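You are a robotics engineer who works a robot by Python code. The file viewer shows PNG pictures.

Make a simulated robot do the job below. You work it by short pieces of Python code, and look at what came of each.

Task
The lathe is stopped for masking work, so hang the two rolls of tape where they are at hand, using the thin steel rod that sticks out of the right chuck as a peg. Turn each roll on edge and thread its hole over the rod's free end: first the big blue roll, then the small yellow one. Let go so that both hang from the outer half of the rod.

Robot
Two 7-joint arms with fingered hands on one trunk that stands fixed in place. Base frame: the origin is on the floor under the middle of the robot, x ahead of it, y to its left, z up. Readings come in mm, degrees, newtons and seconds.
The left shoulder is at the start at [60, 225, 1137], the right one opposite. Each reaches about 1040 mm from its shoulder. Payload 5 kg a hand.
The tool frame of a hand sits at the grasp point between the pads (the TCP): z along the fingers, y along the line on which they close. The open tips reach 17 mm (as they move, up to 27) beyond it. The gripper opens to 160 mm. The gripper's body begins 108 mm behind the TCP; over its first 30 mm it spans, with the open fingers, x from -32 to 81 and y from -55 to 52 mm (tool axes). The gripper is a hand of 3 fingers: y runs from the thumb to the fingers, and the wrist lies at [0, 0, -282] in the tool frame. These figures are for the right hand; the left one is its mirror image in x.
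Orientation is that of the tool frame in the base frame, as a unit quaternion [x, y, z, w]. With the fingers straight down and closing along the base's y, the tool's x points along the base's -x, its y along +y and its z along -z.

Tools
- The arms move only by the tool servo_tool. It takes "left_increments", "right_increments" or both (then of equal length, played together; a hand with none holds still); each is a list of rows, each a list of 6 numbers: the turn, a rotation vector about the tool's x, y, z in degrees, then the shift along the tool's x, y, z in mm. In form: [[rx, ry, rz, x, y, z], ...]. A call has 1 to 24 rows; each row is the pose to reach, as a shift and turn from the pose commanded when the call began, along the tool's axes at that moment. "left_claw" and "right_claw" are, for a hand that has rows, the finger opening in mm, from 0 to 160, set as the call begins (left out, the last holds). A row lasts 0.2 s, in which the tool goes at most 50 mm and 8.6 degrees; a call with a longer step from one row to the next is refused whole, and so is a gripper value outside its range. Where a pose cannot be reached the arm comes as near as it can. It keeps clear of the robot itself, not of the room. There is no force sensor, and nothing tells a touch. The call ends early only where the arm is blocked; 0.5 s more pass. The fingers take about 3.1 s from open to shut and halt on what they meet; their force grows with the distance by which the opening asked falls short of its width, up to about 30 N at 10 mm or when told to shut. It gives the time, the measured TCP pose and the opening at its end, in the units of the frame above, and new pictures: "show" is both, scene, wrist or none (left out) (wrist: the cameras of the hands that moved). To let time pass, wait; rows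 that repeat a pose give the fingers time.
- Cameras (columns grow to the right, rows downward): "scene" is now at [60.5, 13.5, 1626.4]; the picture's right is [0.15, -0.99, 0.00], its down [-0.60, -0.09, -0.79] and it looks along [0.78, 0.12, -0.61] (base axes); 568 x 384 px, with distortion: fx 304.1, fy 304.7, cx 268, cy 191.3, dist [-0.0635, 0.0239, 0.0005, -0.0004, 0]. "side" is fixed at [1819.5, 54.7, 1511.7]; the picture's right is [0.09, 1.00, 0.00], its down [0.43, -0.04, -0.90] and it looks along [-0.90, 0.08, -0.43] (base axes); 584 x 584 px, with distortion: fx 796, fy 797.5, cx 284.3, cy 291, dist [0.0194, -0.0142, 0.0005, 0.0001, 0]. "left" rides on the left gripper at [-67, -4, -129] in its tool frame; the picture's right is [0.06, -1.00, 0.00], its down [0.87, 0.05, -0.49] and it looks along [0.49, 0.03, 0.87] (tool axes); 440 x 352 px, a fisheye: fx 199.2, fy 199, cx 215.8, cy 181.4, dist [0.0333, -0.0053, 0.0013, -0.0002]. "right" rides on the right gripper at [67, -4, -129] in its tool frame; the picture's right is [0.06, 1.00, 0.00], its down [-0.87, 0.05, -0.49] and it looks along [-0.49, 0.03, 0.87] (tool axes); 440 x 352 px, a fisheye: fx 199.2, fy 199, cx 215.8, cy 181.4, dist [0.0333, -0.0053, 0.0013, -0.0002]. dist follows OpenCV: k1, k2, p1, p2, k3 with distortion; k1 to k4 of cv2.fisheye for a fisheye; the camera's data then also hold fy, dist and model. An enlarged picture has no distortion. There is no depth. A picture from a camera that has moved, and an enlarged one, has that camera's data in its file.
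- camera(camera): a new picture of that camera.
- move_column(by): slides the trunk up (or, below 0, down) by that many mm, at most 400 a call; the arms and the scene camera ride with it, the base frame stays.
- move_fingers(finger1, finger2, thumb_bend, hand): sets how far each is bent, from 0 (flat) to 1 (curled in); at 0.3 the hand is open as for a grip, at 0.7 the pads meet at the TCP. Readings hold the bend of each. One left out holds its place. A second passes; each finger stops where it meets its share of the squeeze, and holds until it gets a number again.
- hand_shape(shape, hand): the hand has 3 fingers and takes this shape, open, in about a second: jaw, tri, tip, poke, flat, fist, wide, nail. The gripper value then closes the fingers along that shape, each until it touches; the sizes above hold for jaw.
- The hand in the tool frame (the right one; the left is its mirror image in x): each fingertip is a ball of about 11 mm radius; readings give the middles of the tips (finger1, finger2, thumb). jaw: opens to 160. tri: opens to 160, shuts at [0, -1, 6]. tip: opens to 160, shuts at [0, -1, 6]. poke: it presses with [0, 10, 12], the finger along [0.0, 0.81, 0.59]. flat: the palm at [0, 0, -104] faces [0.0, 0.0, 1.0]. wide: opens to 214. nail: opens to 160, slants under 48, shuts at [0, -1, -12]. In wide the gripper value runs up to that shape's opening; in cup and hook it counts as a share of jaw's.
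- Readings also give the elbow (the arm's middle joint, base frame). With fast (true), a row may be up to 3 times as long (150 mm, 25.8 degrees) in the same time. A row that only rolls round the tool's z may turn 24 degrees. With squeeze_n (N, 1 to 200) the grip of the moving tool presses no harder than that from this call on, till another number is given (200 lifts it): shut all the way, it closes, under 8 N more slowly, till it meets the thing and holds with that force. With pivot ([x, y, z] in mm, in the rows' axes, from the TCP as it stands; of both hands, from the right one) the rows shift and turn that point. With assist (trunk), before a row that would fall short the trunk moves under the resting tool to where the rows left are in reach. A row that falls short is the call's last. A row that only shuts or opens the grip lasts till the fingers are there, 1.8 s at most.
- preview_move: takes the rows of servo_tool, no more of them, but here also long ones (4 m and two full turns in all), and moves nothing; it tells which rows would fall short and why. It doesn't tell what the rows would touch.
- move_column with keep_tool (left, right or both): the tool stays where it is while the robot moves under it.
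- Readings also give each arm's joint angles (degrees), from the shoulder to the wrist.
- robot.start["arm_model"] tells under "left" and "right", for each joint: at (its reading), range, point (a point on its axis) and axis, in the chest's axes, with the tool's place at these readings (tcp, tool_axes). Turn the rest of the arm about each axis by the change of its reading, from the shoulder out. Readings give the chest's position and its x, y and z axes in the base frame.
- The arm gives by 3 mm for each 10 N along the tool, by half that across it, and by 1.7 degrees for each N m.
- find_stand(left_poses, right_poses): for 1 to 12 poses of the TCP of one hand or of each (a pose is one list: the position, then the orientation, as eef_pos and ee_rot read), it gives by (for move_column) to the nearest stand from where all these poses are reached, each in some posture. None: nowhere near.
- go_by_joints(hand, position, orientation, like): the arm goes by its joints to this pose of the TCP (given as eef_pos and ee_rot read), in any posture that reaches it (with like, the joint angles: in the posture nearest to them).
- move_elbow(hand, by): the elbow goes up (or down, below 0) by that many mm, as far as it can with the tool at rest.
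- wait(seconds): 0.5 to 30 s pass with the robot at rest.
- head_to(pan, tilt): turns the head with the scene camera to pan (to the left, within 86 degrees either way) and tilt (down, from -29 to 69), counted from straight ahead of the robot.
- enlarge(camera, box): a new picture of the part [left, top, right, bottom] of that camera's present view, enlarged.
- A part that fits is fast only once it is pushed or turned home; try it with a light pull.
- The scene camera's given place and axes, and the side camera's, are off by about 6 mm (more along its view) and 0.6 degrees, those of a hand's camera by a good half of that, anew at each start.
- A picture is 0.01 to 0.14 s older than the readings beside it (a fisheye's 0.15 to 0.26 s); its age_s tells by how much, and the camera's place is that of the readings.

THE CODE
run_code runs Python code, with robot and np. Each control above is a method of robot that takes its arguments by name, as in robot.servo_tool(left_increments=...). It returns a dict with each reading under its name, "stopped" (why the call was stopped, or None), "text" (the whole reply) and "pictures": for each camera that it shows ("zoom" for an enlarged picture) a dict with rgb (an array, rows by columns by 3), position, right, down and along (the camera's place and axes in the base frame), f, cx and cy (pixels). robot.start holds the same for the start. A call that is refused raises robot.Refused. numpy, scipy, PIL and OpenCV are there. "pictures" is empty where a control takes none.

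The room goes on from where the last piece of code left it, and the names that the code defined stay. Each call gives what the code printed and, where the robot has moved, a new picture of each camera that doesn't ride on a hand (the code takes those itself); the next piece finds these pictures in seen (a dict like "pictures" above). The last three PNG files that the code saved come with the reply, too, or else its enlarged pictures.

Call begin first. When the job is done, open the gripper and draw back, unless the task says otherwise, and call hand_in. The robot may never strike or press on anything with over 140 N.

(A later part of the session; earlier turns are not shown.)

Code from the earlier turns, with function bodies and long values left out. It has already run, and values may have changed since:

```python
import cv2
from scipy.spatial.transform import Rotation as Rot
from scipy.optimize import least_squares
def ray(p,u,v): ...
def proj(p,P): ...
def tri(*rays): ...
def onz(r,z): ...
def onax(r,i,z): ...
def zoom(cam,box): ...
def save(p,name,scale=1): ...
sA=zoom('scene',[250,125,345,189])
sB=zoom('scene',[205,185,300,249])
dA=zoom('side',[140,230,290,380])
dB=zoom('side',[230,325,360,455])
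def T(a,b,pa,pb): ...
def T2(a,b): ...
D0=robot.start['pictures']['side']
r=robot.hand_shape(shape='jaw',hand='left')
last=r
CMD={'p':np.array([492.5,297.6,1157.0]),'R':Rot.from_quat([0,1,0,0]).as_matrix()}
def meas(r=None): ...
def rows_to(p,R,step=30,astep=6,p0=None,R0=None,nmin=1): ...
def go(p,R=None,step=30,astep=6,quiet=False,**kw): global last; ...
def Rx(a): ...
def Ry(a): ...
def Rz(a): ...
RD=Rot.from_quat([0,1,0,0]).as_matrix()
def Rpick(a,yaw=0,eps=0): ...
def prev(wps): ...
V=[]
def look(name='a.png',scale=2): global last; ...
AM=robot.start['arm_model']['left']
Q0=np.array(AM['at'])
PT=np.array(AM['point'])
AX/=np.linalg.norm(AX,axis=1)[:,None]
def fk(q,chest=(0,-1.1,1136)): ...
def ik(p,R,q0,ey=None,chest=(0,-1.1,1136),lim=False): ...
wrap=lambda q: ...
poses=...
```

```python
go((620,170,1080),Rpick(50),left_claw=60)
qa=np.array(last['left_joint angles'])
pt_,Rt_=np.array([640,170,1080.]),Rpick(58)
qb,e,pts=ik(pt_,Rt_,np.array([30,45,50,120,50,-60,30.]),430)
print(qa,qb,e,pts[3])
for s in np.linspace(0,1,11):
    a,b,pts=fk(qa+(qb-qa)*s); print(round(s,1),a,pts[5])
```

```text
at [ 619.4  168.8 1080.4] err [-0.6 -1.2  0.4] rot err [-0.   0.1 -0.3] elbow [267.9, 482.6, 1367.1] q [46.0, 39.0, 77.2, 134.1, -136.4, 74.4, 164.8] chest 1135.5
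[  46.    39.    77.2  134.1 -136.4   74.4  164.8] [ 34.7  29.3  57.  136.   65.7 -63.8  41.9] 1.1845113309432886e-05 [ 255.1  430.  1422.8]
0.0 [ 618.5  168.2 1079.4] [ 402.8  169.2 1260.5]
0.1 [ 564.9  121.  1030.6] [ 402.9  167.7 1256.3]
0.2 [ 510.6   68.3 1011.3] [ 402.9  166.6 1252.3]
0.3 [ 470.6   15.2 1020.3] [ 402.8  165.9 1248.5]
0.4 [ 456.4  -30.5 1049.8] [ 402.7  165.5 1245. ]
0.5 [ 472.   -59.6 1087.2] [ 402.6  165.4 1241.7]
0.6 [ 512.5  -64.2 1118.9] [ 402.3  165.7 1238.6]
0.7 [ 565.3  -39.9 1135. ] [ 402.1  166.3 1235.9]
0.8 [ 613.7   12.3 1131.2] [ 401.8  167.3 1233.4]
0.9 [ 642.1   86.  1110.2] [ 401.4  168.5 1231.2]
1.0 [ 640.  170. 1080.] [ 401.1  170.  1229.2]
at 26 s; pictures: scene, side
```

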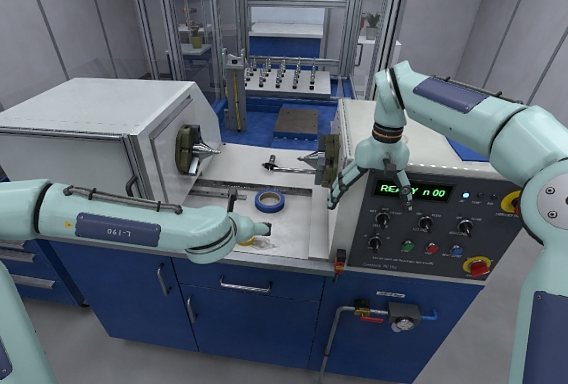

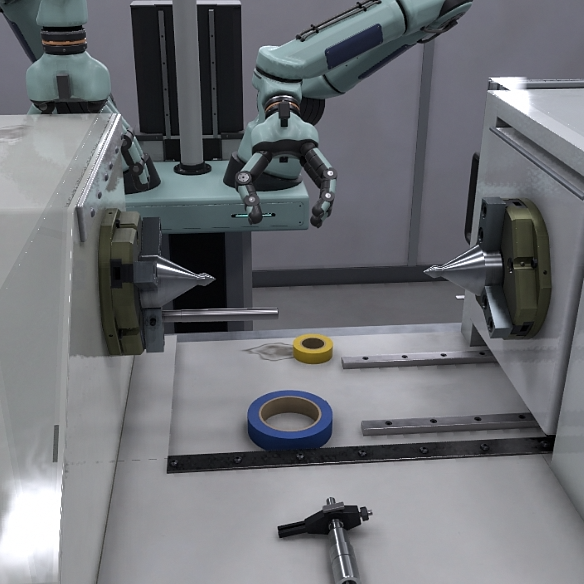

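```python
A=np.array([12,12,10,115,-130,20,170.]);B=np.array([12,12,10,115,50,-20,10.])
C,e,pts=ik(np.array([720,180,1050.]),Rpick(58),np.array([20,45,30,120,50,-50,20.]),400)
print(C,e)
for q1,q2 in ((qa,A),(A,B),(B,C)):
    for s in np.linspace(0,1,6):
        a,b,pts=fk(q1+(q2-q1)*s); print(round(s,1),a,pts[5],pts[3])
    print()
```

```text
[ 22.3  33.5  37.8 123.5  56.5 -53.4  40.9] 1.4251834948170856e-05
0.0 [ 618.5  168.2 1079.4] [ 402.8  169.2 1260.5] [ 267.4  479.4 1369.2]
0.2 [ 647.2  179.4 1065.9] [ 431.3  175.4 1246.8] [ 265.3  450.2 1399.4]
0.4 [ 675.4  205.4 1068. ] [ 456.2  195.  1244.6] [ 254.7  423.8 1427.4]
0.6 [ 700.7  243.1 1088. ] [ 475.5  226.4 1256.5] [ 236.2  401.5 1452.5]
0.8 [ 719.4  289.6 1125.6] [ 486.5  267.4 1282.6] [ 210.8  384.3 1474.1]
1.0 [ 727.3  342.3 1177.3] [ 485.9  316.2 1320. ] [ 179.6  373.1 1491.3]

0.0 [ 727.3  342.3 1177.3] [ 485.9  316.2 1320. ] [ 179.6  373.1 1491.3]
0.2 [ 706.3  309.  1144.8] [ 485.8  316.2 1320. ] [ 179.6  373.1 1491.3]
0.4 [ 704.9  271.1 1148.8] [ 485.8  316.2 1320. ] [ 179.6  373.1 1491.3]
0.6 [ 720.6  259.8 1174.9] [ 485.8  316.2 1320. ] [ 179.6  373.1 1491.3]
0.8 [ 737.1  286.7 1196.1] [ 485.8  316.1 1320. ] [ 179.6  373.1 1491.3]
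1.0 [ 734.3  337.1 1189. ] [ 485.8  316.1 1320. ] [ 179.6  373.1 1491.3]

0.0 [ 734.3  337.1 1189. ] [ 485.8  316.1 1320. ] [ 179.6  373.1 1491.3]
0.2 [ 738.9  304.4 1152.9] [ 493.5  285.8 1290. ] [ 206.7  376.6 1479.4]
0.4 [ 739.   271.9 1120.2] [ 496.2  256.8 1262.2] [ 232.3  381.2 1465.2]
0.6 [ 735.4  240.1 1091.7] [ 494.6  229.3 1237.3] [ 256.1  386.7 1448.8]
0.8 [ 728.8  209.3 1068.1] [ 489.3  203.6 1216.2] [ 278.1  393.  1430.3]
1.0 [ 720.  180. 1050.] [ 481.1  180.  1199.2] [ 298.   400.  1410.1]
at 26 s; pictures: none, as the robot has not moved
```

```python
A=np.array([-8,5,5,128,-130,15,165.]);B=np.array([-8,5,5,128,50,-15,-5.])
for q1,q2 in ((qa,A),(A,B),(B,C)):
    P=np.array([fk(q1+(q2-q1)*s)[0] for s in np.linspace(0,1,11)]); print(P.min(0),P.max(0))
def gj(q=None,p=None,R=None):
    global last
    if p is None: p,R,_=fk(q)
    last=robot.go_by_joints(hand='left',position=list(map(float,p)),orientation=list(map(float,Rot.from_matrix(R).as_quat())),like=list(map(float,q)))
    CMD['p']=np.array(p,float);CMD['R']=R
    print(last['stopped'],p,last['left_eef_pos'],last['left_joint angles'],last['left_elbow'])
P=np.array([fk(q1+(q2-q1)*s)[0] for q1,q2 in ((qa,A),(A,B),(B,C)) for s in np.linspace(0,1,11)])
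assert P[:,1].min()>80 and P[:,1].max()<300 and P[:,2].min()>1020
gj(A)
```

```text
[ 618.5  131.7 1069. ] [ 646.5  168.2 1186.9]
[ 607.8   98.7 1159.7] [ 644.4  155.3 1199.5]
[ 644.4  151.1 1050. ] [ 720.   180.  1193.3]
None [ 641.5  155.3 1186.9] [640.7, 155.4, 1187.1] [-1.7, 5.2, 11.8, 128.2, -129.8, 16.1, 164.0] [133.4, 349.2, 1513.5]
at 30 s; pictures: scene, side
```

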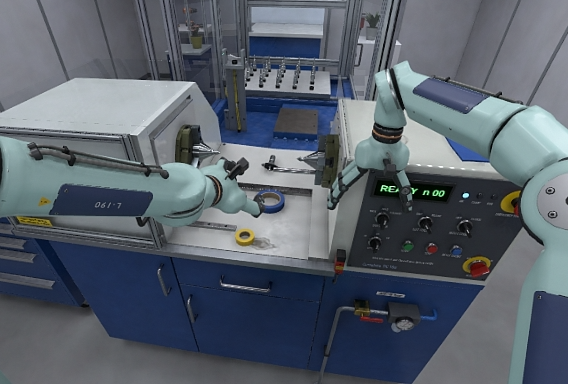

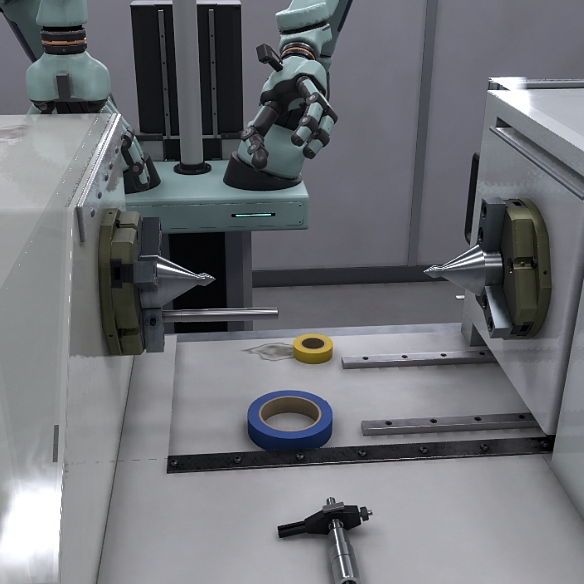

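```python
gj(B)
assert last['left_joint angles'][5]<0
gj(C,np.array([720,180,1050.]),Rpick(58))
V.append({'pic':robot.camera(camera='left')['pictures']['left'],'r':last})
save(V[-1]['pic'],'a.png',2)
```

```text
None [ 644.4  151.1 1193.3] [645.0, 151.8, 1193.4] [-15.2, 5.1, -2.5, 128.0, 48.2, -14.5, -3.0] [131.4, 346.2, 1517.5]
None [ 720.  180. 1050.] [719.9, 180.2, 1049.7] [19.8, 32.8, 34.8, 123.5, 55.6, -52.3, 42.4] [296.5, 393.9, 1417.2]
at 40 s; pictures: scene, side, a.png
```

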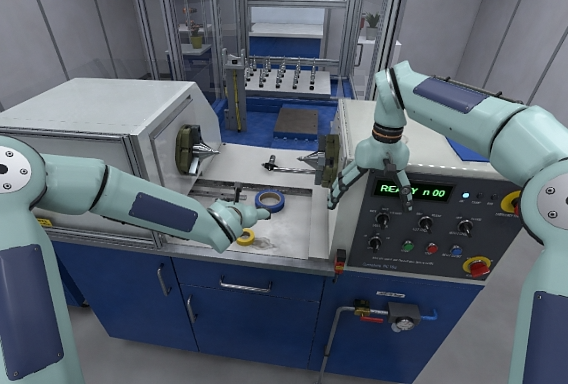

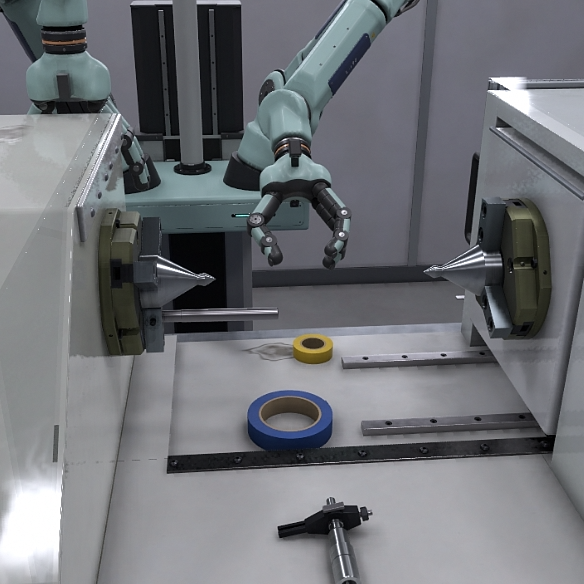

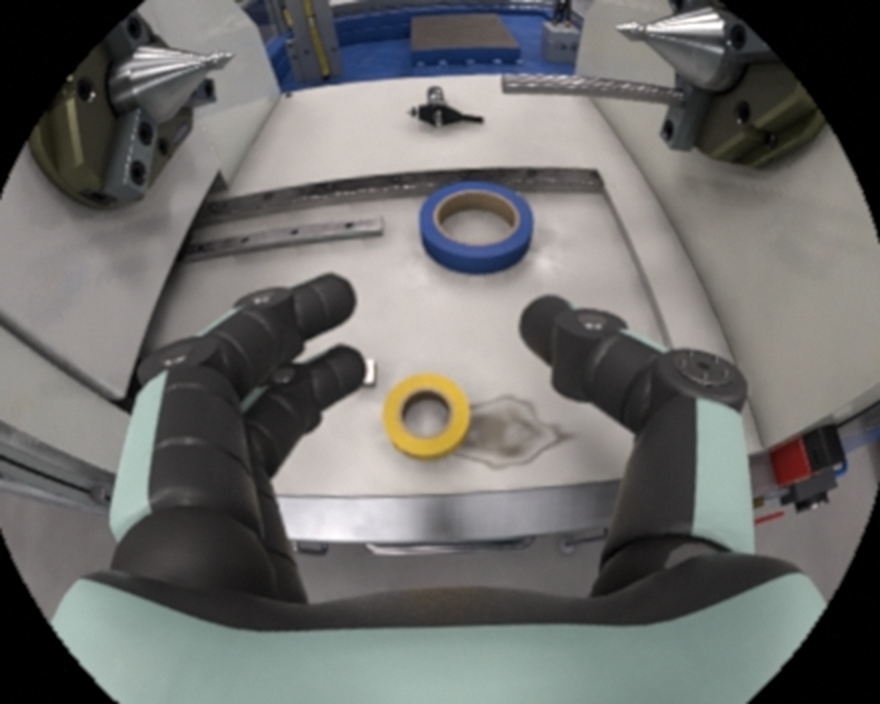

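```python
def snap():
    global last
    last=robot.wait(seconds=0.5)
    p=robot.camera(camera='left')['pictures']['left']
    mp,mR=meas()
    c=proj(D0,mp)[0]
    s=zoom('side',[int(c[0]-90),int(c[1]-90),int(c[0]+90),int(c[1]+90)])
    V.append({'pic':p,'r':last,'side':s,'cp':CMD['p'].copy(),'cR':CMD['R'].copy()}); return p
go((720,200,960),Rpick(58,0),left_claw=150);snap()
go((810,140,960),Rpick(58,0));snap()
go((860,200,960),Rpick(50,-25));snap()
go((790,200,980),Rpick(35,-15));snap()
save(np.vstack([np.hstack([V[-4]['pic']['rgb'],V[-3]['pic']['rgb']]),np.hstack([V[-2]['pic']['rgb'],V[-1]['pic']['rgb']])]),'a.png',1.5)
```

```text
at [719.4 200.2 960. ] err [-0.6  0.2  0. ] rot err [ 0.1 -0.2 -0.2] elbow [339.7, 420.0, 1353.1] q [25.3, 43.7, 33.0, 124.5, 43.0, -60.4, 51.1] chest 1136.5
at [809.9 141.4 959.3] err [-0.1  1.4 -0.7] rot err [ 0.2  0.  -0. ] elbow [389.7, 365.3, 1320.1] q [14.9, 52.3, 30.7, 105.8, 51.1, -54.9, 40.4] chest 1135.7
at [859.  198.7 961.2] err [-1.  -1.3  1.2] rot err [ 0. -0.  0.] elbow [378.4, 365.4, 1339.8] q [12.2, 48.2, 10.2, 85.8, 43.0, 5.0, 4.1] chest 1135.7
at [789.8 199.3 979.8] err [-0.2 -0.7 -0.2] rot err [ 0.3 -0.2 -0.1] elbow [346.3, 219.5, 1418.6] q [-23.5, 44.3, -34.0, 92.8, 37.9, 20.6, 30.4] chest 1135.7
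at 48 s; pictures: scene, side, a.png
```

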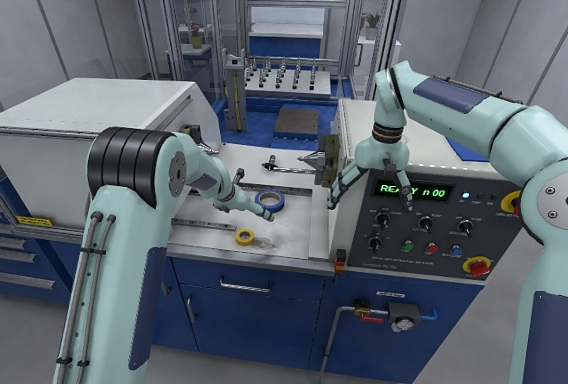

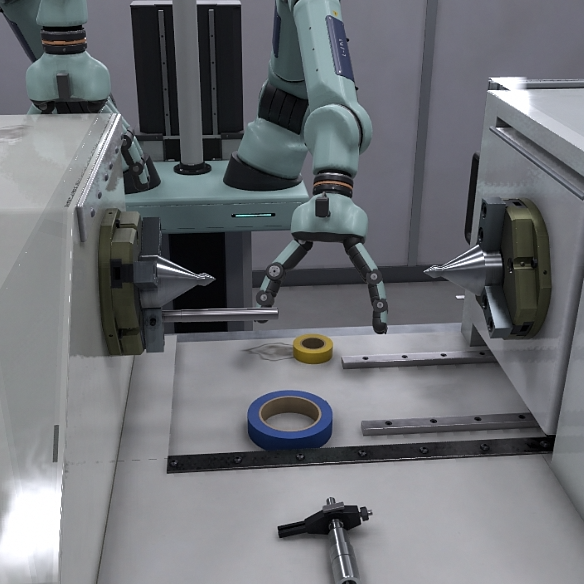

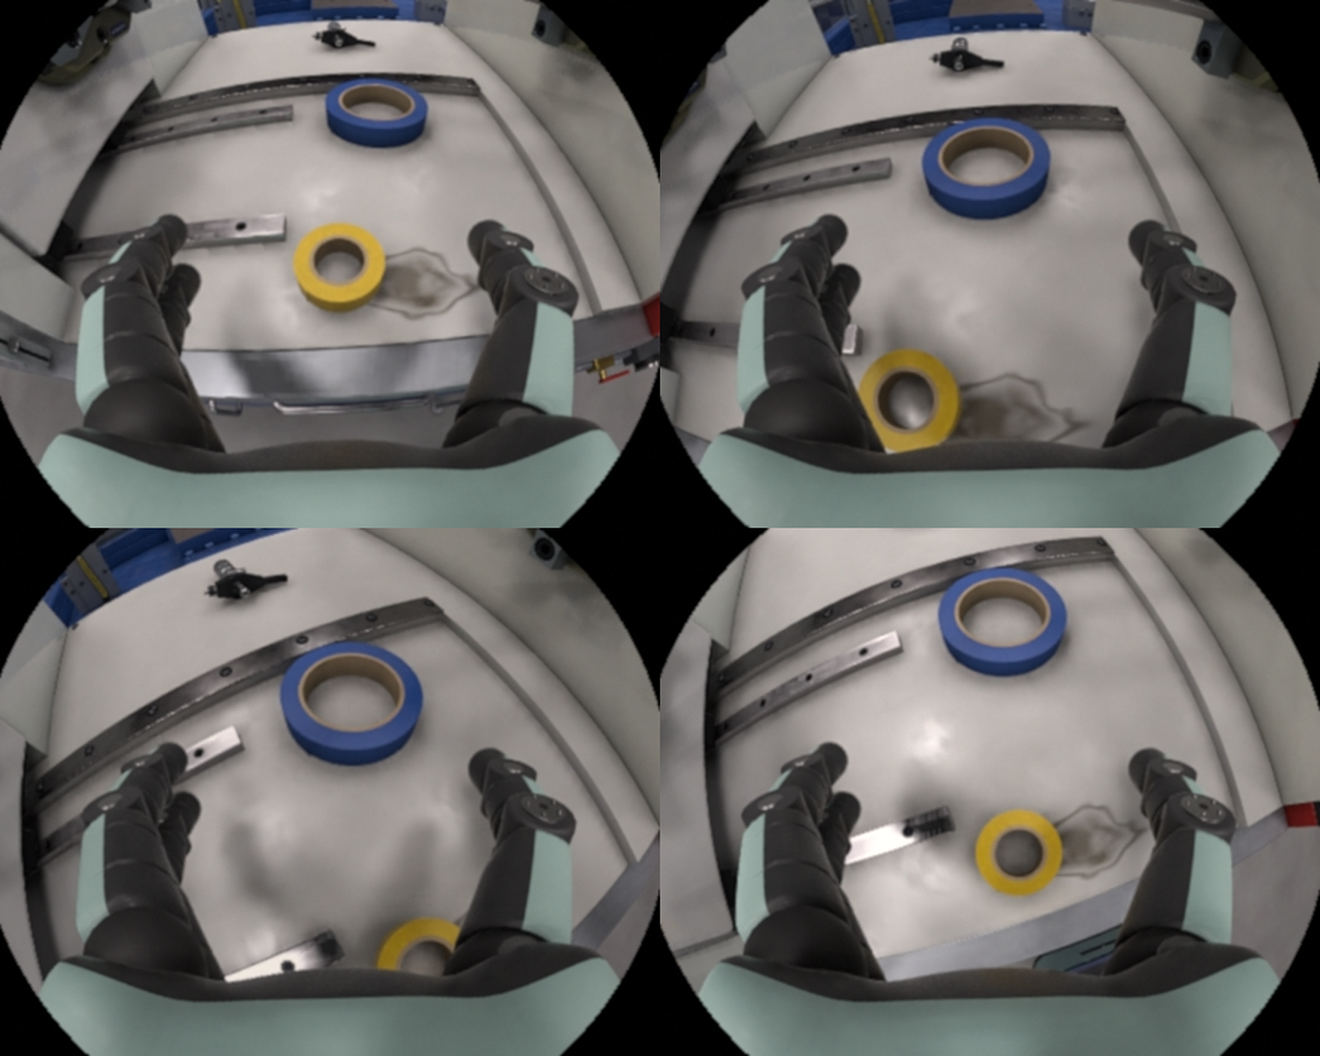

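```python
go((800,170,1030),Rpick(58,0,6),left_claw=120)
go((810,190,1040),Rx(-45)@Rpick(58,0,6));snap()
go((820,190,1050),Rx(-90)@Rpick(58,0,6));snap()
save(np.hstack([V[-2]['pic']['rgb'],V[-1]['pic']['rgb']]),'a.png',1.5)
```

```text
at [ 800.3  169.4 1028.8] err [ 0.3 -0.6 -1.2] rot err [ 0.1  0.  -0.1] elbow [334.2, 289.7, 1425.2] q [-8.4, 37.8, -1.1, 108.5, 44.0, -34.3, 48.5] chest 1135.7
at [ 810.8  190.2 1040.4] err [0.8 0.2 0.4] rot err [-0.1  0.2  0. ] elbow [317.9, 475.3, 1319.5] q [38.9, 46.4, 44.5, 106.3, 3.8, -21.6, 84.2] chest 1135.7
at [ 820.5  188.7 1049.4] err [ 0.5 -1.3 -0.6] rot err [0.1 0.2 0. ] elbow [290.6, 551.7, 1066.6] q [60.1, 82.8, 77.0, 101.2, -11.8, -11.2, 91.0] chest 1135.7
at 54 s; pictures: scene, side, a.png
```

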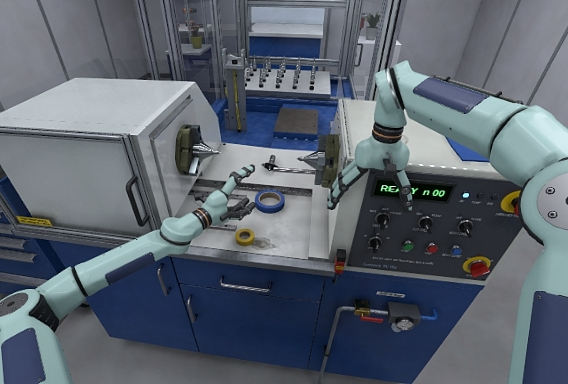

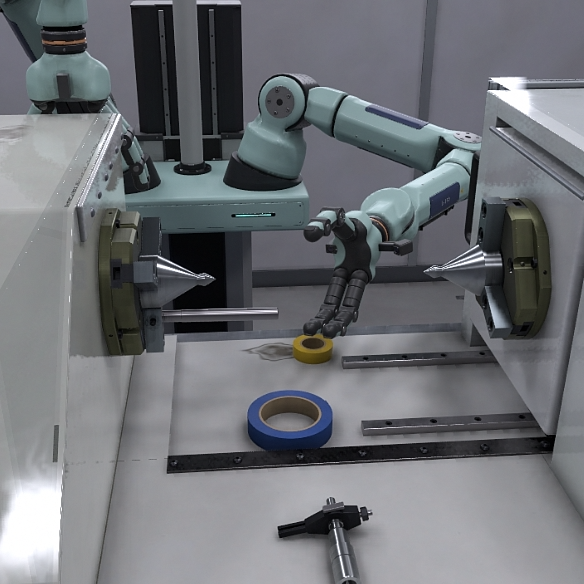

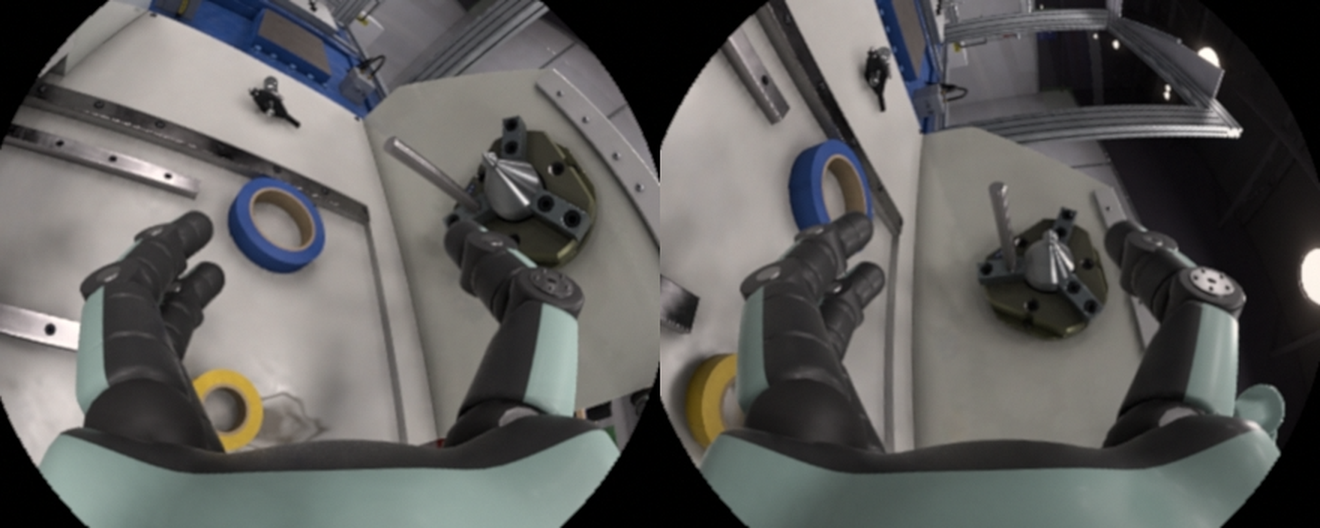

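```python
RT=Rx(-90)@Rpick(58,0,6)
go((890,170,1030),RT);snap()
go((921,160,1055),RT);snap()
save(np.hstack([V[-2]['pic']['rgb'],V[-1]['pic']['rgb']]),'a.png',1.5)
```

```text
at [ 889.6  169.8 1030.4] err [-0.4 -0.2  0.4] rot err [ 0.1  0.2 -0.1] elbow [342.4, 495.4, 1040.6] q [50.8, 88.3, 77.9, 85.3, -14.9, -4.2, 87.2] chest 1135.7
at [ 920.8  160.4 1054.7] err [-0.2  0.4 -0.3] rot err [ 0.1  0.1 -0.2] elbow [367.6, 477.6, 1064.8] q [45.6, 86.0, 77.6, 79.0, -13.2, -2.1, 87.7] chest 1135.7
at 57 s; pictures: scene, side, a.png
```

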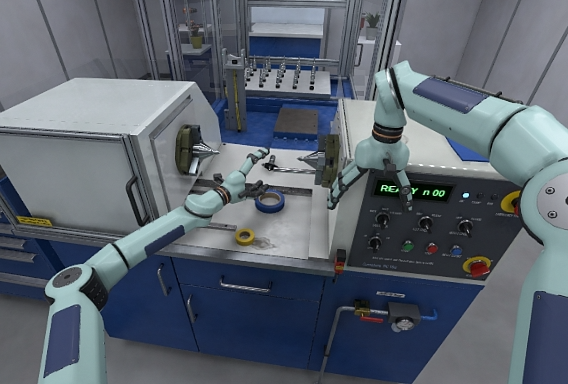

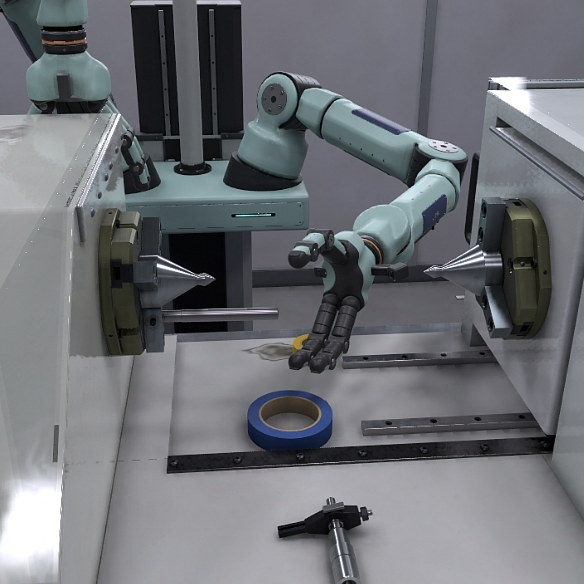

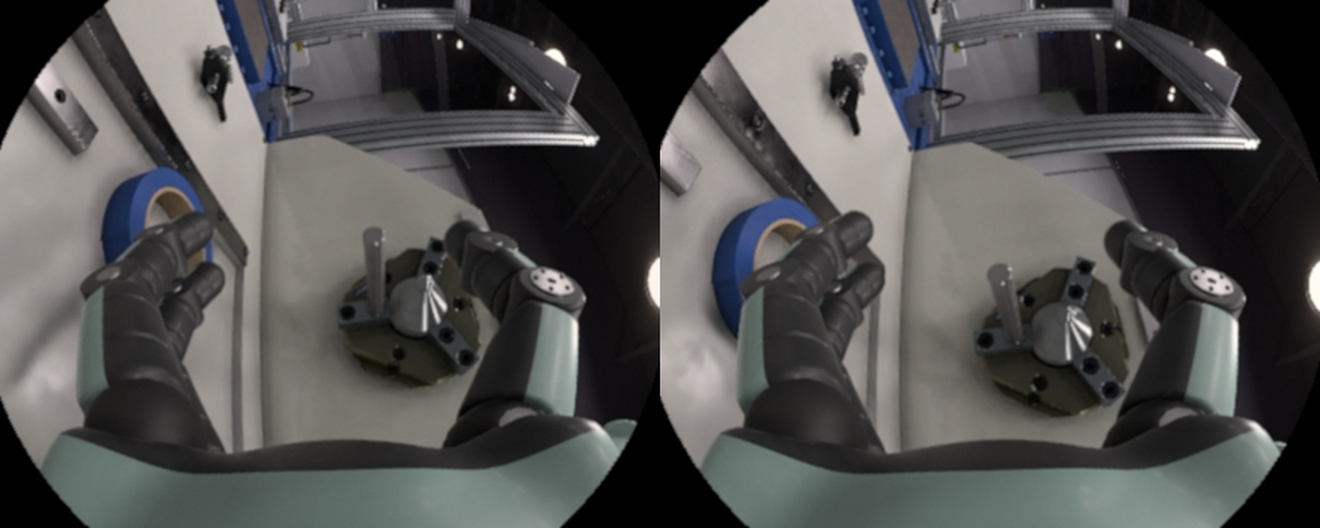

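```python
from PIL import ImageDraw
def crop(p,c,h=20,s=6,marks=None):
    rgb=np.asarray(p['rgb']).astype(np.uint8)
    M=np.array([[s,0,-(c[0]-h)*s],[0,s,-(c[1]-h)*s]],float)
    im=cv2.warpAffine(rgb,M,(2*h*s,2*h*s),flags=cv2.INTER_CUBIC)
    if marks is not None:
        for m in np.atleast_2d(marks):
            u,v=(m[0]-c[0]+h)*s,(m[1]-c[1]+h)*s
            cv2.circle(im,(int(round(u)),int(round(v))),1,(255,0,0),-1)
    return im
tipP=np.array([922.6,126.7,1053.6]);coneP=np.array([920.4,50.3,1104.8])
idx=[0,1,6,7,8,9]
row1=[];row2=[];CC={}
for i in idx:
    p=V[i]['pic']
    a=proj(p,tipP)[0];b=proj(p,coneP)[0];CC[i]=(a,b)
    row1.append(crop(p,a,16,7,a));row2.append(crop(p,b,16,7,b))
save(np.vstack([np.hstack(row1),np.hstack(row2)]),'a.png')
print(len(V),CC)
def tipsW(r):
    mp,mR=meas(r);return mp+np.array(r['left_fingertips'])@mR.T
rows=[];TC={}
for i in (1,3,9):
    p=V[i]['pic'];t=proj(p,tipsW(V[i]['r']));TC[i]=t
    rows.append(np.hstack([crop(p,x,24,6,x) for x in t]))
save(np.vstack(rows),'b.png')
```

```text
10 {0: (array([255.8,  39.5]), array([324.9,   7. ])), 1: (array([248.9,  48. ]), array([306.6,  19.1])), 6: (array([253.8, 103.4]), array([318.6, 109.1])), 7: (array([218.2, 129.9]), array([256.6, 158.9])), 8: (array([242.1, 164.6]), array([281.7, 191.5])), 9: (array([217. , 191.9]), array([266.9, 213.4]))}
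at 57 s; pictures: a.png, b.png
```

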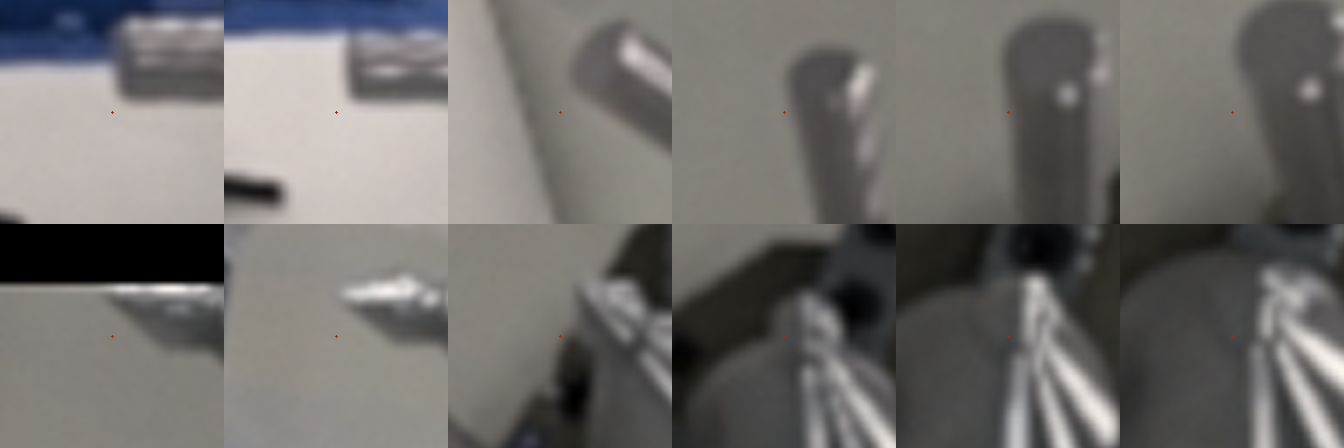

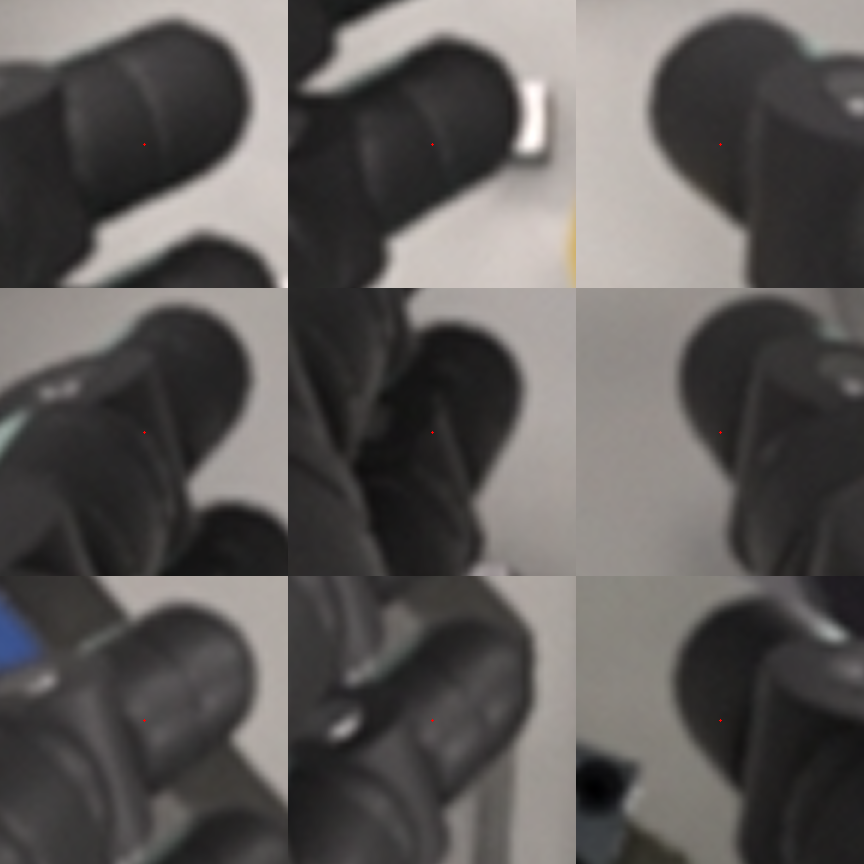

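```python
from scipy.spatial import ConvexHull, cKDTree
def colorscore(rgb,kind):
    x=np.asarray(rgb).astype(np.float32);r_,g,b=x[...,0],x[...,1],x[...,2]
    s=(r_+g+b)+30
    return (b-r_)/s if kind=='b' else ((r_+g)/2-b)/s
def contours(p,kind,center,thr=None,up=4):
    sc=cv2.GaussianBlur(colorscore(p['rgb'],kind),(0,0),0.6)
    thr=thr or (0.13 if kind=='b' else 0.2)
    big=cv2.resize(sc,None,fx=up,fy=up,interpolation=cv2.INTER_CUBIC)
    m=(big>thr).astype(np.uint8)
    cs,h=cv2.findContours(m,cv2.RETR_CCOMP,cv2.CHAIN_APPROX_NONE)
    c=(np.array(center)+.5)*up
    best=[i for i in range(len(cs)) if h[0][i][3]<0 and cv2.pointPolygonTest(cv2.convexHull(cs[i]),tuple(map(float,c)),False)>0]
    if not best: return None,None
    i=max(best,key=lambda i:cv2.contourArea(cs[i]))
    inn=[j for j in range(len(cs)) if h[0][j][3]==i]
    f=lambda c:(c[:,0]+.5)/up-.5
    sub=lambda a:a[np.linspace(0,len(a)-1,40).astype(int)]
    return sub(f(cs[i])),(sub(f(cs[max(inn,key=lambda j:cv2.contourArea(cs[j]))])) if inn else None)
Bc=np.array([937.5,141.3,911.7]);Yc=np.array([743.4,196.3,907.7])
obs=[];ims=[]
def addobs(key,p,kind):
    c=proj(p,Bc if kind=='b' else Yc)[0]
    o,i=contours(p,kind,c)
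    if o is None: print('none',key,kind);return
    obs.append((key,kind,o,i))
    h=int(np.ptp(o,axis=0).max()*.6);s=200/(2*h)
    cc=(o.min(0)+o.max(0))/2
    im=cv2.warpAffine(np.asarray(p['rgb']).astype(np.uint8),np.array([[s,0,-(cc[0]-h)*s],[0,s,-(cc[1]-h)*s]]),(200,200),flags=cv2.INTER_CUBIC)
    for m in (o if i is None else np.vstack([o,i])): cv2.circle(im,tuple(np.round((m-cc+h)*s).astype(int)),1,(255,0,0),-1)
    ims.append(im)
for i in (0,1,2,3,4,5,6): addobs(i,V[i]['pic'],'b')
for i in (0,1,2,5): addobs(i,V[i]['pic'],'y')
addobs('sB',sB,'b');addobs('sB',sB,'y');addobs('dB',dB,'b');addobs('dB',dB,'y')
while len(ims)%5: ims.append(np.zeros((200,200,3),np.uint8))
save(np.vstack([np.hstack(ims[k:k+5]) for k in range(0,len(ims),5)]),'a.png',1.3)
rows=[];SC={}
for i in (2,3,4,5,6,7,8,9):
    p=V[i]['side'];t=proj(p,tipsW(V[i]['r']));SC[i]=t
    rows.append(np.vstack([crop(p,x,40,2,x) for x in t]))
save(np.hstack(rows),'b.png')
```

```text
at 57 s; pictures: a.png, b.png
```

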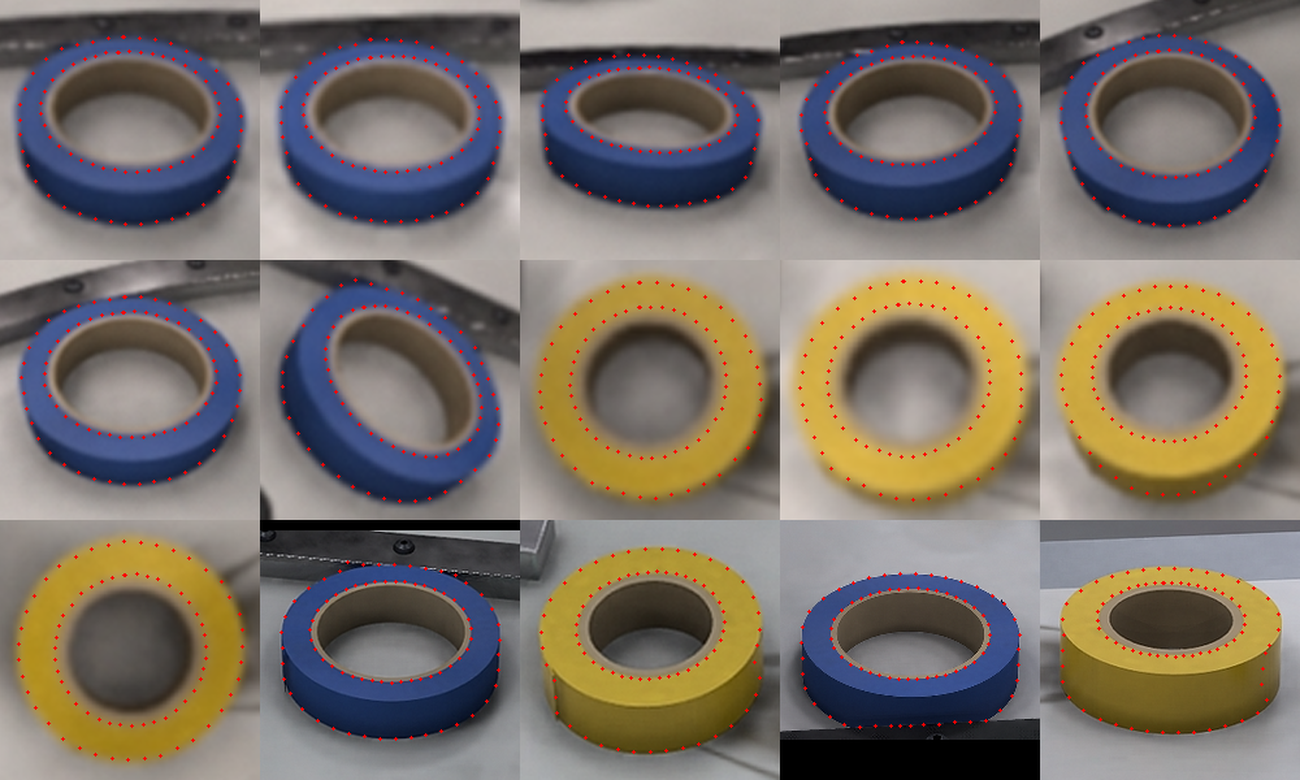

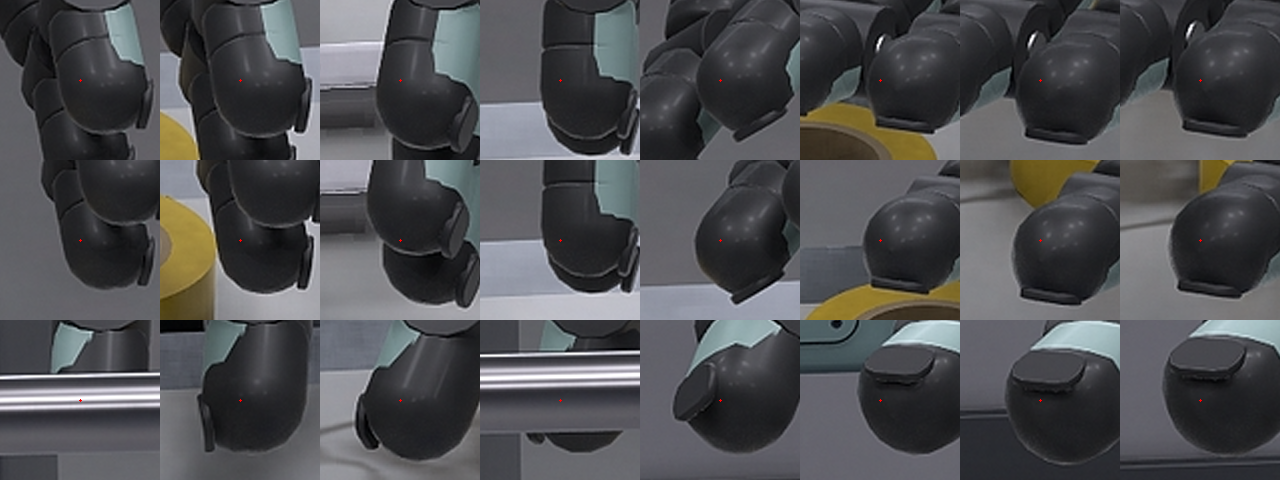

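```python
def adj(p,d):
    """d: rotation (deg) and shift (mm) in the camera's own axes"""
    A=np.stack([p['right'],p['down'],p['along']],1); U,_,Vt=np.linalg.svd(A);A=U@Vt
    B=A@Rot.from_rotvec(d[:3],degrees=True).as_matrix()
    q=dict(p);q['right'],q['down'],q['along']=B.T;q['position']=np.array(p['position'])+A@d[3:6];return q
th=np.linspace(0,2*np.pi,72,endpoint=False)
def circ(c,n,R):
    n=np.array(n,float)/np.linalg.norm(n);a=np.cross(n,[1,0.123,0.05]);a/=np.linalg.norm(a);b=np.cross(n,a)
    return c+R*(np.outer(np.cos(th),a)+np.outer(np.sin(th),b))
def hulld(P,pts):
    E=ConvexHull(P).equations;return (pts@E[:,:2].T+E[:,2]).max(1)
tipO={0:(4,-54),1:(11,-47),6:(43,-57),7:(43,-32),8:(41,-54),9:(55,-68)}
coneO={1:(4,-41),6:(20,-54),7:(21,-44),8:(24,-59),9:(40,-61)}
fO={1:[(172,100),(161,110),(162,104)],3:[(177,90),(166,103),(187,92)],9:[(181,102),(176,113),(184,109)]}
sO={2:[(103,90),(106,90),None],3:[(98,92),(100,91),(96,82)],4:[(105,102),(110,102),(100,88)],6:[(102,86),(102,86),(102,80)],7:[(110,82),(108,82),(110,78)],8:[(103,87),(101,87),(99,87)],9:[(101,81),(99,81),(98,76)]}
NV=10
def unpack(x):
    return dict(h=x[0:6],s=x[6:12],d=x[12:18],B=x[18:23],Y=x[23:28],bed=x[28],tip=x[29:32],cone=x[32:35],bias=x[35:37],v=x[37:].reshape(-1,6))
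def viewcam(i,u):
    p=V[i]['pic'];mp,mR=meas(V[i]['r']);v=u['v'][i];Rv=Rot.from_rotvec(v[:3],degrees=True).as_matrix()
    q=dict(p)
    for k in('right','down','along'):q[k]=Rv@p[k]
    q['position']=mp+Rv@(p['position']-mp)+v[3:]
    return adj(q,u['h']),mp+v[3:]+np.array(V[i]['r']['left_fingertips'])@(Rv@mR).T
def res(x,parts=False):
    u=unpack(x);out={}
    VC=[viewcam(i,u) for i in range(NV)]
    for key,kind,o,i in obs:
        cam=VC[key][0] if isinstance(key,int) else (adj(sB,u['s']) if key=='sB' else adj(dB,u['d']))
        m=u['B'] if kind=='b' else u['Y']
        hand=isinstance(key,int);sg=1.0 if hand else 3.0;bs=u['bias'][0 if kind=='b' else 1] if hand else 0
        top=proj(cam,circ(m[:3],[0,0,1],m[3]));bot=proj(cam,circ([m[0],m[1],u['bed']],[0,0,1],m[3]))
        out[(key,kind,'o')]=(hulld(np.vstack([top,bot]),o)+bs)/sg
        out[(key,kind,'i')]=(hulld(proj(cam,circ(m[:3],[0,0,1],m[4])),i)-bs)/sg
    for i,o in tipO.items(): out[('tip',i)]=(proj(VC[i][0],u['tip'])[0]-CC[i][0]-np.array(o)/7)/0.5
    for i,o in coneO.items(): out[('cone',i)]=(proj(VC[i][0],u['cone'])[0]-CC[i][1]-np.array(o)/7)/0.7
    out['tipS']=(proj(adj(sA,u['s']),u['tip'])[0]-np.array([210,401])/1.5)/1.5
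    out['coneS']=(proj(adj(sA,u['s']),u['cone'])[0]-np.array([416,303])/1.5)/1.5
    out['tipD']=(proj(adj(dA,u['d']),u['tip'])[0]-[537,325])/1.5
    out['coneD']=(proj(adj(dA,u['d']),u['cone'])[0]-[295,190])/1.5
    for i,o in fO.items(): out[('f',i)]=((proj(VC[i][0],VC[i][1])-TC[i]-(np.array(o)-144)/6)/1.2).ravel()
    for i,o in sO.items():
        pr=proj(adj(V[i]['side'],u['d']),VC[i][1])
        out[('s',i)]=np.concatenate([(pr[k]-SC[i][k]-(np.array(o[k])-80)/2)/2 for k in range(3) if o[k]])
    out['prior']=np.r_[u['h']/[1,1,1,4,4,4],u['s']/[.6,.6,.6,6,6,9],u['d']/[.6,.6,.6,6,6,9],(u['v']/[.15,.15,.15,.6,.6,.6]).ravel()]
    return out if parts else np.concatenate(list(out.values()))
x0=np.r_[np.zeros(18),Bc,55.5,41,Yc,31,20,886,tipP,coneP,0.3,0.6,np.zeros(6*NV)]
import time;t0=time.time()
sol=least_squares(res,x0,loss='soft_l1',f_scale=1.0,max_nfev=25,x_scale='jac')
U=unpack(sol.x);print(time.time()-t0)
np.set_printoptions(precision=2)
for k,v in U.items():print(k,v)
print({k:round(float(np.sqrt(np.mean(v**2))),2) for k,v in res(sol.x,True).items()})
cov=np.linalg.inv(sol.jac.T@sol.jac);print(np.sqrt(np.diag(cov))[:37])
```

```text
54.33256435394287
h [-0.97 -0.43  0.18 -2.72  2.49 -1.27]
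s [ 0.07 -0.05 -0.07 -3.2  -3.12  0.81]
d [ 0.29 -0.15 -0.29 -1.54  4.68  6.37]
B [938.48 141.73 916.52  55.82  41.58]
Y [744.22 195.83 911.65  30.1   20.61]
bed 893.0378488276291
tip [ 924.93  126.82 1056.87]
cone [ 924.39   50.91 1106.63]
bias [0.63 0.43]
v [[-0.01  0.09 -0.13 -0.19 -1.71  0.08]
 [-0.04 -0.   -0.03  1.3  -1.15  0.33]
 [-0.04 -0.02 -0.12  0.19  0.22  0.61]
 [-0.01  0.26  0.09 -0.83  0.27 -0.89]
 [-0.15  0.04 -0.11 -0.03  0.25 -0.8 ]
 [-0.06 -0.04 -0.04  0.01 -0.97 -0.58]
 [ 0.15  0.1   0.16 -0.12  0.41 -0.23]
 [ 0.02  0.03  0.1   0.16  1.6   0.53]
 [ 0.02 -0.03  0.    0.25  0.14  0.31]
 [ 0.1   0.03  0.03 -0.36 -0.14  0.18]]
{(0, 'b', 'o'): 0.48, (0, 'b', 'i'): 0.27, (1, 'b', 'o'): 0.55, (1, 'b', 'i'): 0.29, (2, 'b', 'o'): 0.71, (2, 'b', 'i'): 0.28, (3, 'b', 'o'): 0.41, (3, 'b', 'i'): 0.22, (4, 'b', 'o'): 0.43, (4, 'b', 'i'): 0.15, (5, 'b', 'o'): 0.47, (5, 'b', 'i'): 0.14, (6, 'b', 'o'): 0.61, (6, 'b', 'i'): 0.22, (0, 'y', 'o'): 0.51, (0, 'y', 'i'): 0.22, (1, 'y', 'o'): 0.6, (1, 'y', 'i'): 0.22, (2, 'y', 'o'): 0.57, (2, 'y', 'i'): 0.12, (5, 'y', 'o'): 0.73, (5, 'y', 'i'): 0.35, ('sB', 'b', 'o'): 0.54, ('sB', 'b', 'i'): 0.15, ('sB', 'y', 'o'): 0.33, ('sB', 'y', 'i'): 0.06, ('dB', 'b', 'o'): 2.1, ('dB', 'b', 'i'): 0.19, ('dB', 'y', 'o'): 1.06, ('dB', 'y', 'i'): 0.37, ('tip', 0): 0.37, ('tip', 1): 0.45, ('tip', 6): 1.27, ('tip', 7): 1.72, ('tip', 8): 1.01, ('tip', 9): 0.34, ('cone', 1): 0.11, ('cone', 6): 0.19, ('cone', 7): 0.36, ('cone', 8): 0.29, ('cone', 9): 1.55, 'tipS': 0.61, 'coneS': 0.24, 'tipD': 0.89, 'coneD': 0.24, ('f', 1): 1.0, ('f', 3): 1.94, ('f', 9): 1.15, ('s', 2): 0.48, ('s', 3): 0.64, ('s', 4): 1.33, ('s', 6): 0.58, ('s', 7): 0.5, ('s', 8): 0.82, ('s', 9): 0.69, 'prior': 0.82}
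[0.16 0.19 0.17 0.77 0.64 0.71 0.2  0.21 0.19 3.91 3.78 3.37 0.13 0.15
 0.15 2.98 2.49 3.12 0.65 0.5  0.52 0.22 0.18 0.57 0.49 0.57 0.2  0.17
 0.57 0.83 0.61 0.55 0.97 0.72 0.7  0.08 0.14]
at 57 s; pictures: none, as the robot has not moved
```

```python
np.set_printoptions(precision=1)
sAc,dAc=adj(sA,U['s']),adj(dA,U['d'])
print('root',tri(ray(sAc,586/1.5,424/1.5),ray(dAc,88,335)),'step',tri(ray(sAc,523/1.5,421/1.5),ray(dAc,161,334)))
print('rod dia',np.linalg.norm(ray(dAc,520,303)[1]-ray(dAc,520,348)[1])*np.linalg.norm(dAc['position']-U['tip']))
def grasp_pose(center,R,M): return np.array(center,float)-R@np.array(M,float)
RB=Rpick(58,4,6.4);MB=np.array([7.5,-1,6.3])
go((820,190,1050),RT)
go((810,180,1030),Rx(-45)@Rpick(58,0,6))
go((810,150,1000),RB,left_claw=132)
go(grasp_pose((938.5,141.7,940),RB,MB),RB)
snap()
def hc(p): return adj(p,U['h'])
def sidez(P,h=70):
    c=proj(adj(D0,U['d']),P)[0]
    return adj(zoom('side',[int(c[0]-h),int(c[1]-h),int(c[0]+h),int(c[1]+h)]),U['d'])
def overlay(p,curves,s=1):
    im=cv2.resize(np.asarray(p['rgb']).astype(np.uint8),None,fx=s,fy=s,interpolation=cv2.INTER_CUBIC)
    for P in curves:
        for m in proj(p,P): cv2.circle(im,tuple(np.round((m+.5)*s-.5).astype(int)),1,(255,0,0),-1)
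    return im
print(tipsW(last))
save(overlay(hc(V[-1]['pic']),[circ(U['B'][:3],[0,0,1],55.8),tipsW(last)],2),'a.png')
save(overlay(sidez((938,142,930),90),[circ(U['B'][:3],[0,0,1],55.8),tipsW(last)],1.5),'b.png')
```

```text
root (array([ 925.8,  -16.1, 1059. ]), [0.12177465461217046, 0.12177465461215525]) step (array([ 925.5,    7.2, 1058.3]), [0.39095827750631484, 0.390958277506293])
rod dia 14.492951556201291
at [ 818.5  189.6 1050.9] err [-1.5 -0.4  0.9] rot err [0.3 0.1 0. ] elbow [293.6, 547.9, 1064.8] q [60.0, 82.8, 76.9, 101.3, -12.0, -11.4, 91.1] chest 1138.8
at [ 810.3  180.2 1029.6] err [ 0.3  0.2 -0.4] rot err [-0.2 -0.1 -0.1] elbow [326.8, 473.4, 1308.6] q [38.3, 48.2, 43.9, 106.7, 3.5, -24.0, 84.7] chest 1140.3
at [ 809.2  150.1 1000.6] err [-0.8  0.1  0.6] rot err [-0.1 -0.1 -0. ] elbow [357.8, 259.1, 1405.6] q [-11.9, 43.5, -2.7, 105.8, 50.1, -40.0, 51.1] chest 1136.2
at [937.  140.9 949.7] err [-0.2 -0.9 -0.1] rot err [-0.1  0.1 -0. ] elbow [428.9, 207.3, 1306.0] q [-12.8, 61.7, -9.6, 74.8, 58.4, -23.9, 35.8] chest 1136.2
[[949.3 216.5 965.6]
 [933.6 217.7 940. ]
 [941.8  63.6 939.1]]
at 65 s; pictures: scene, side, a.png, b.png
```

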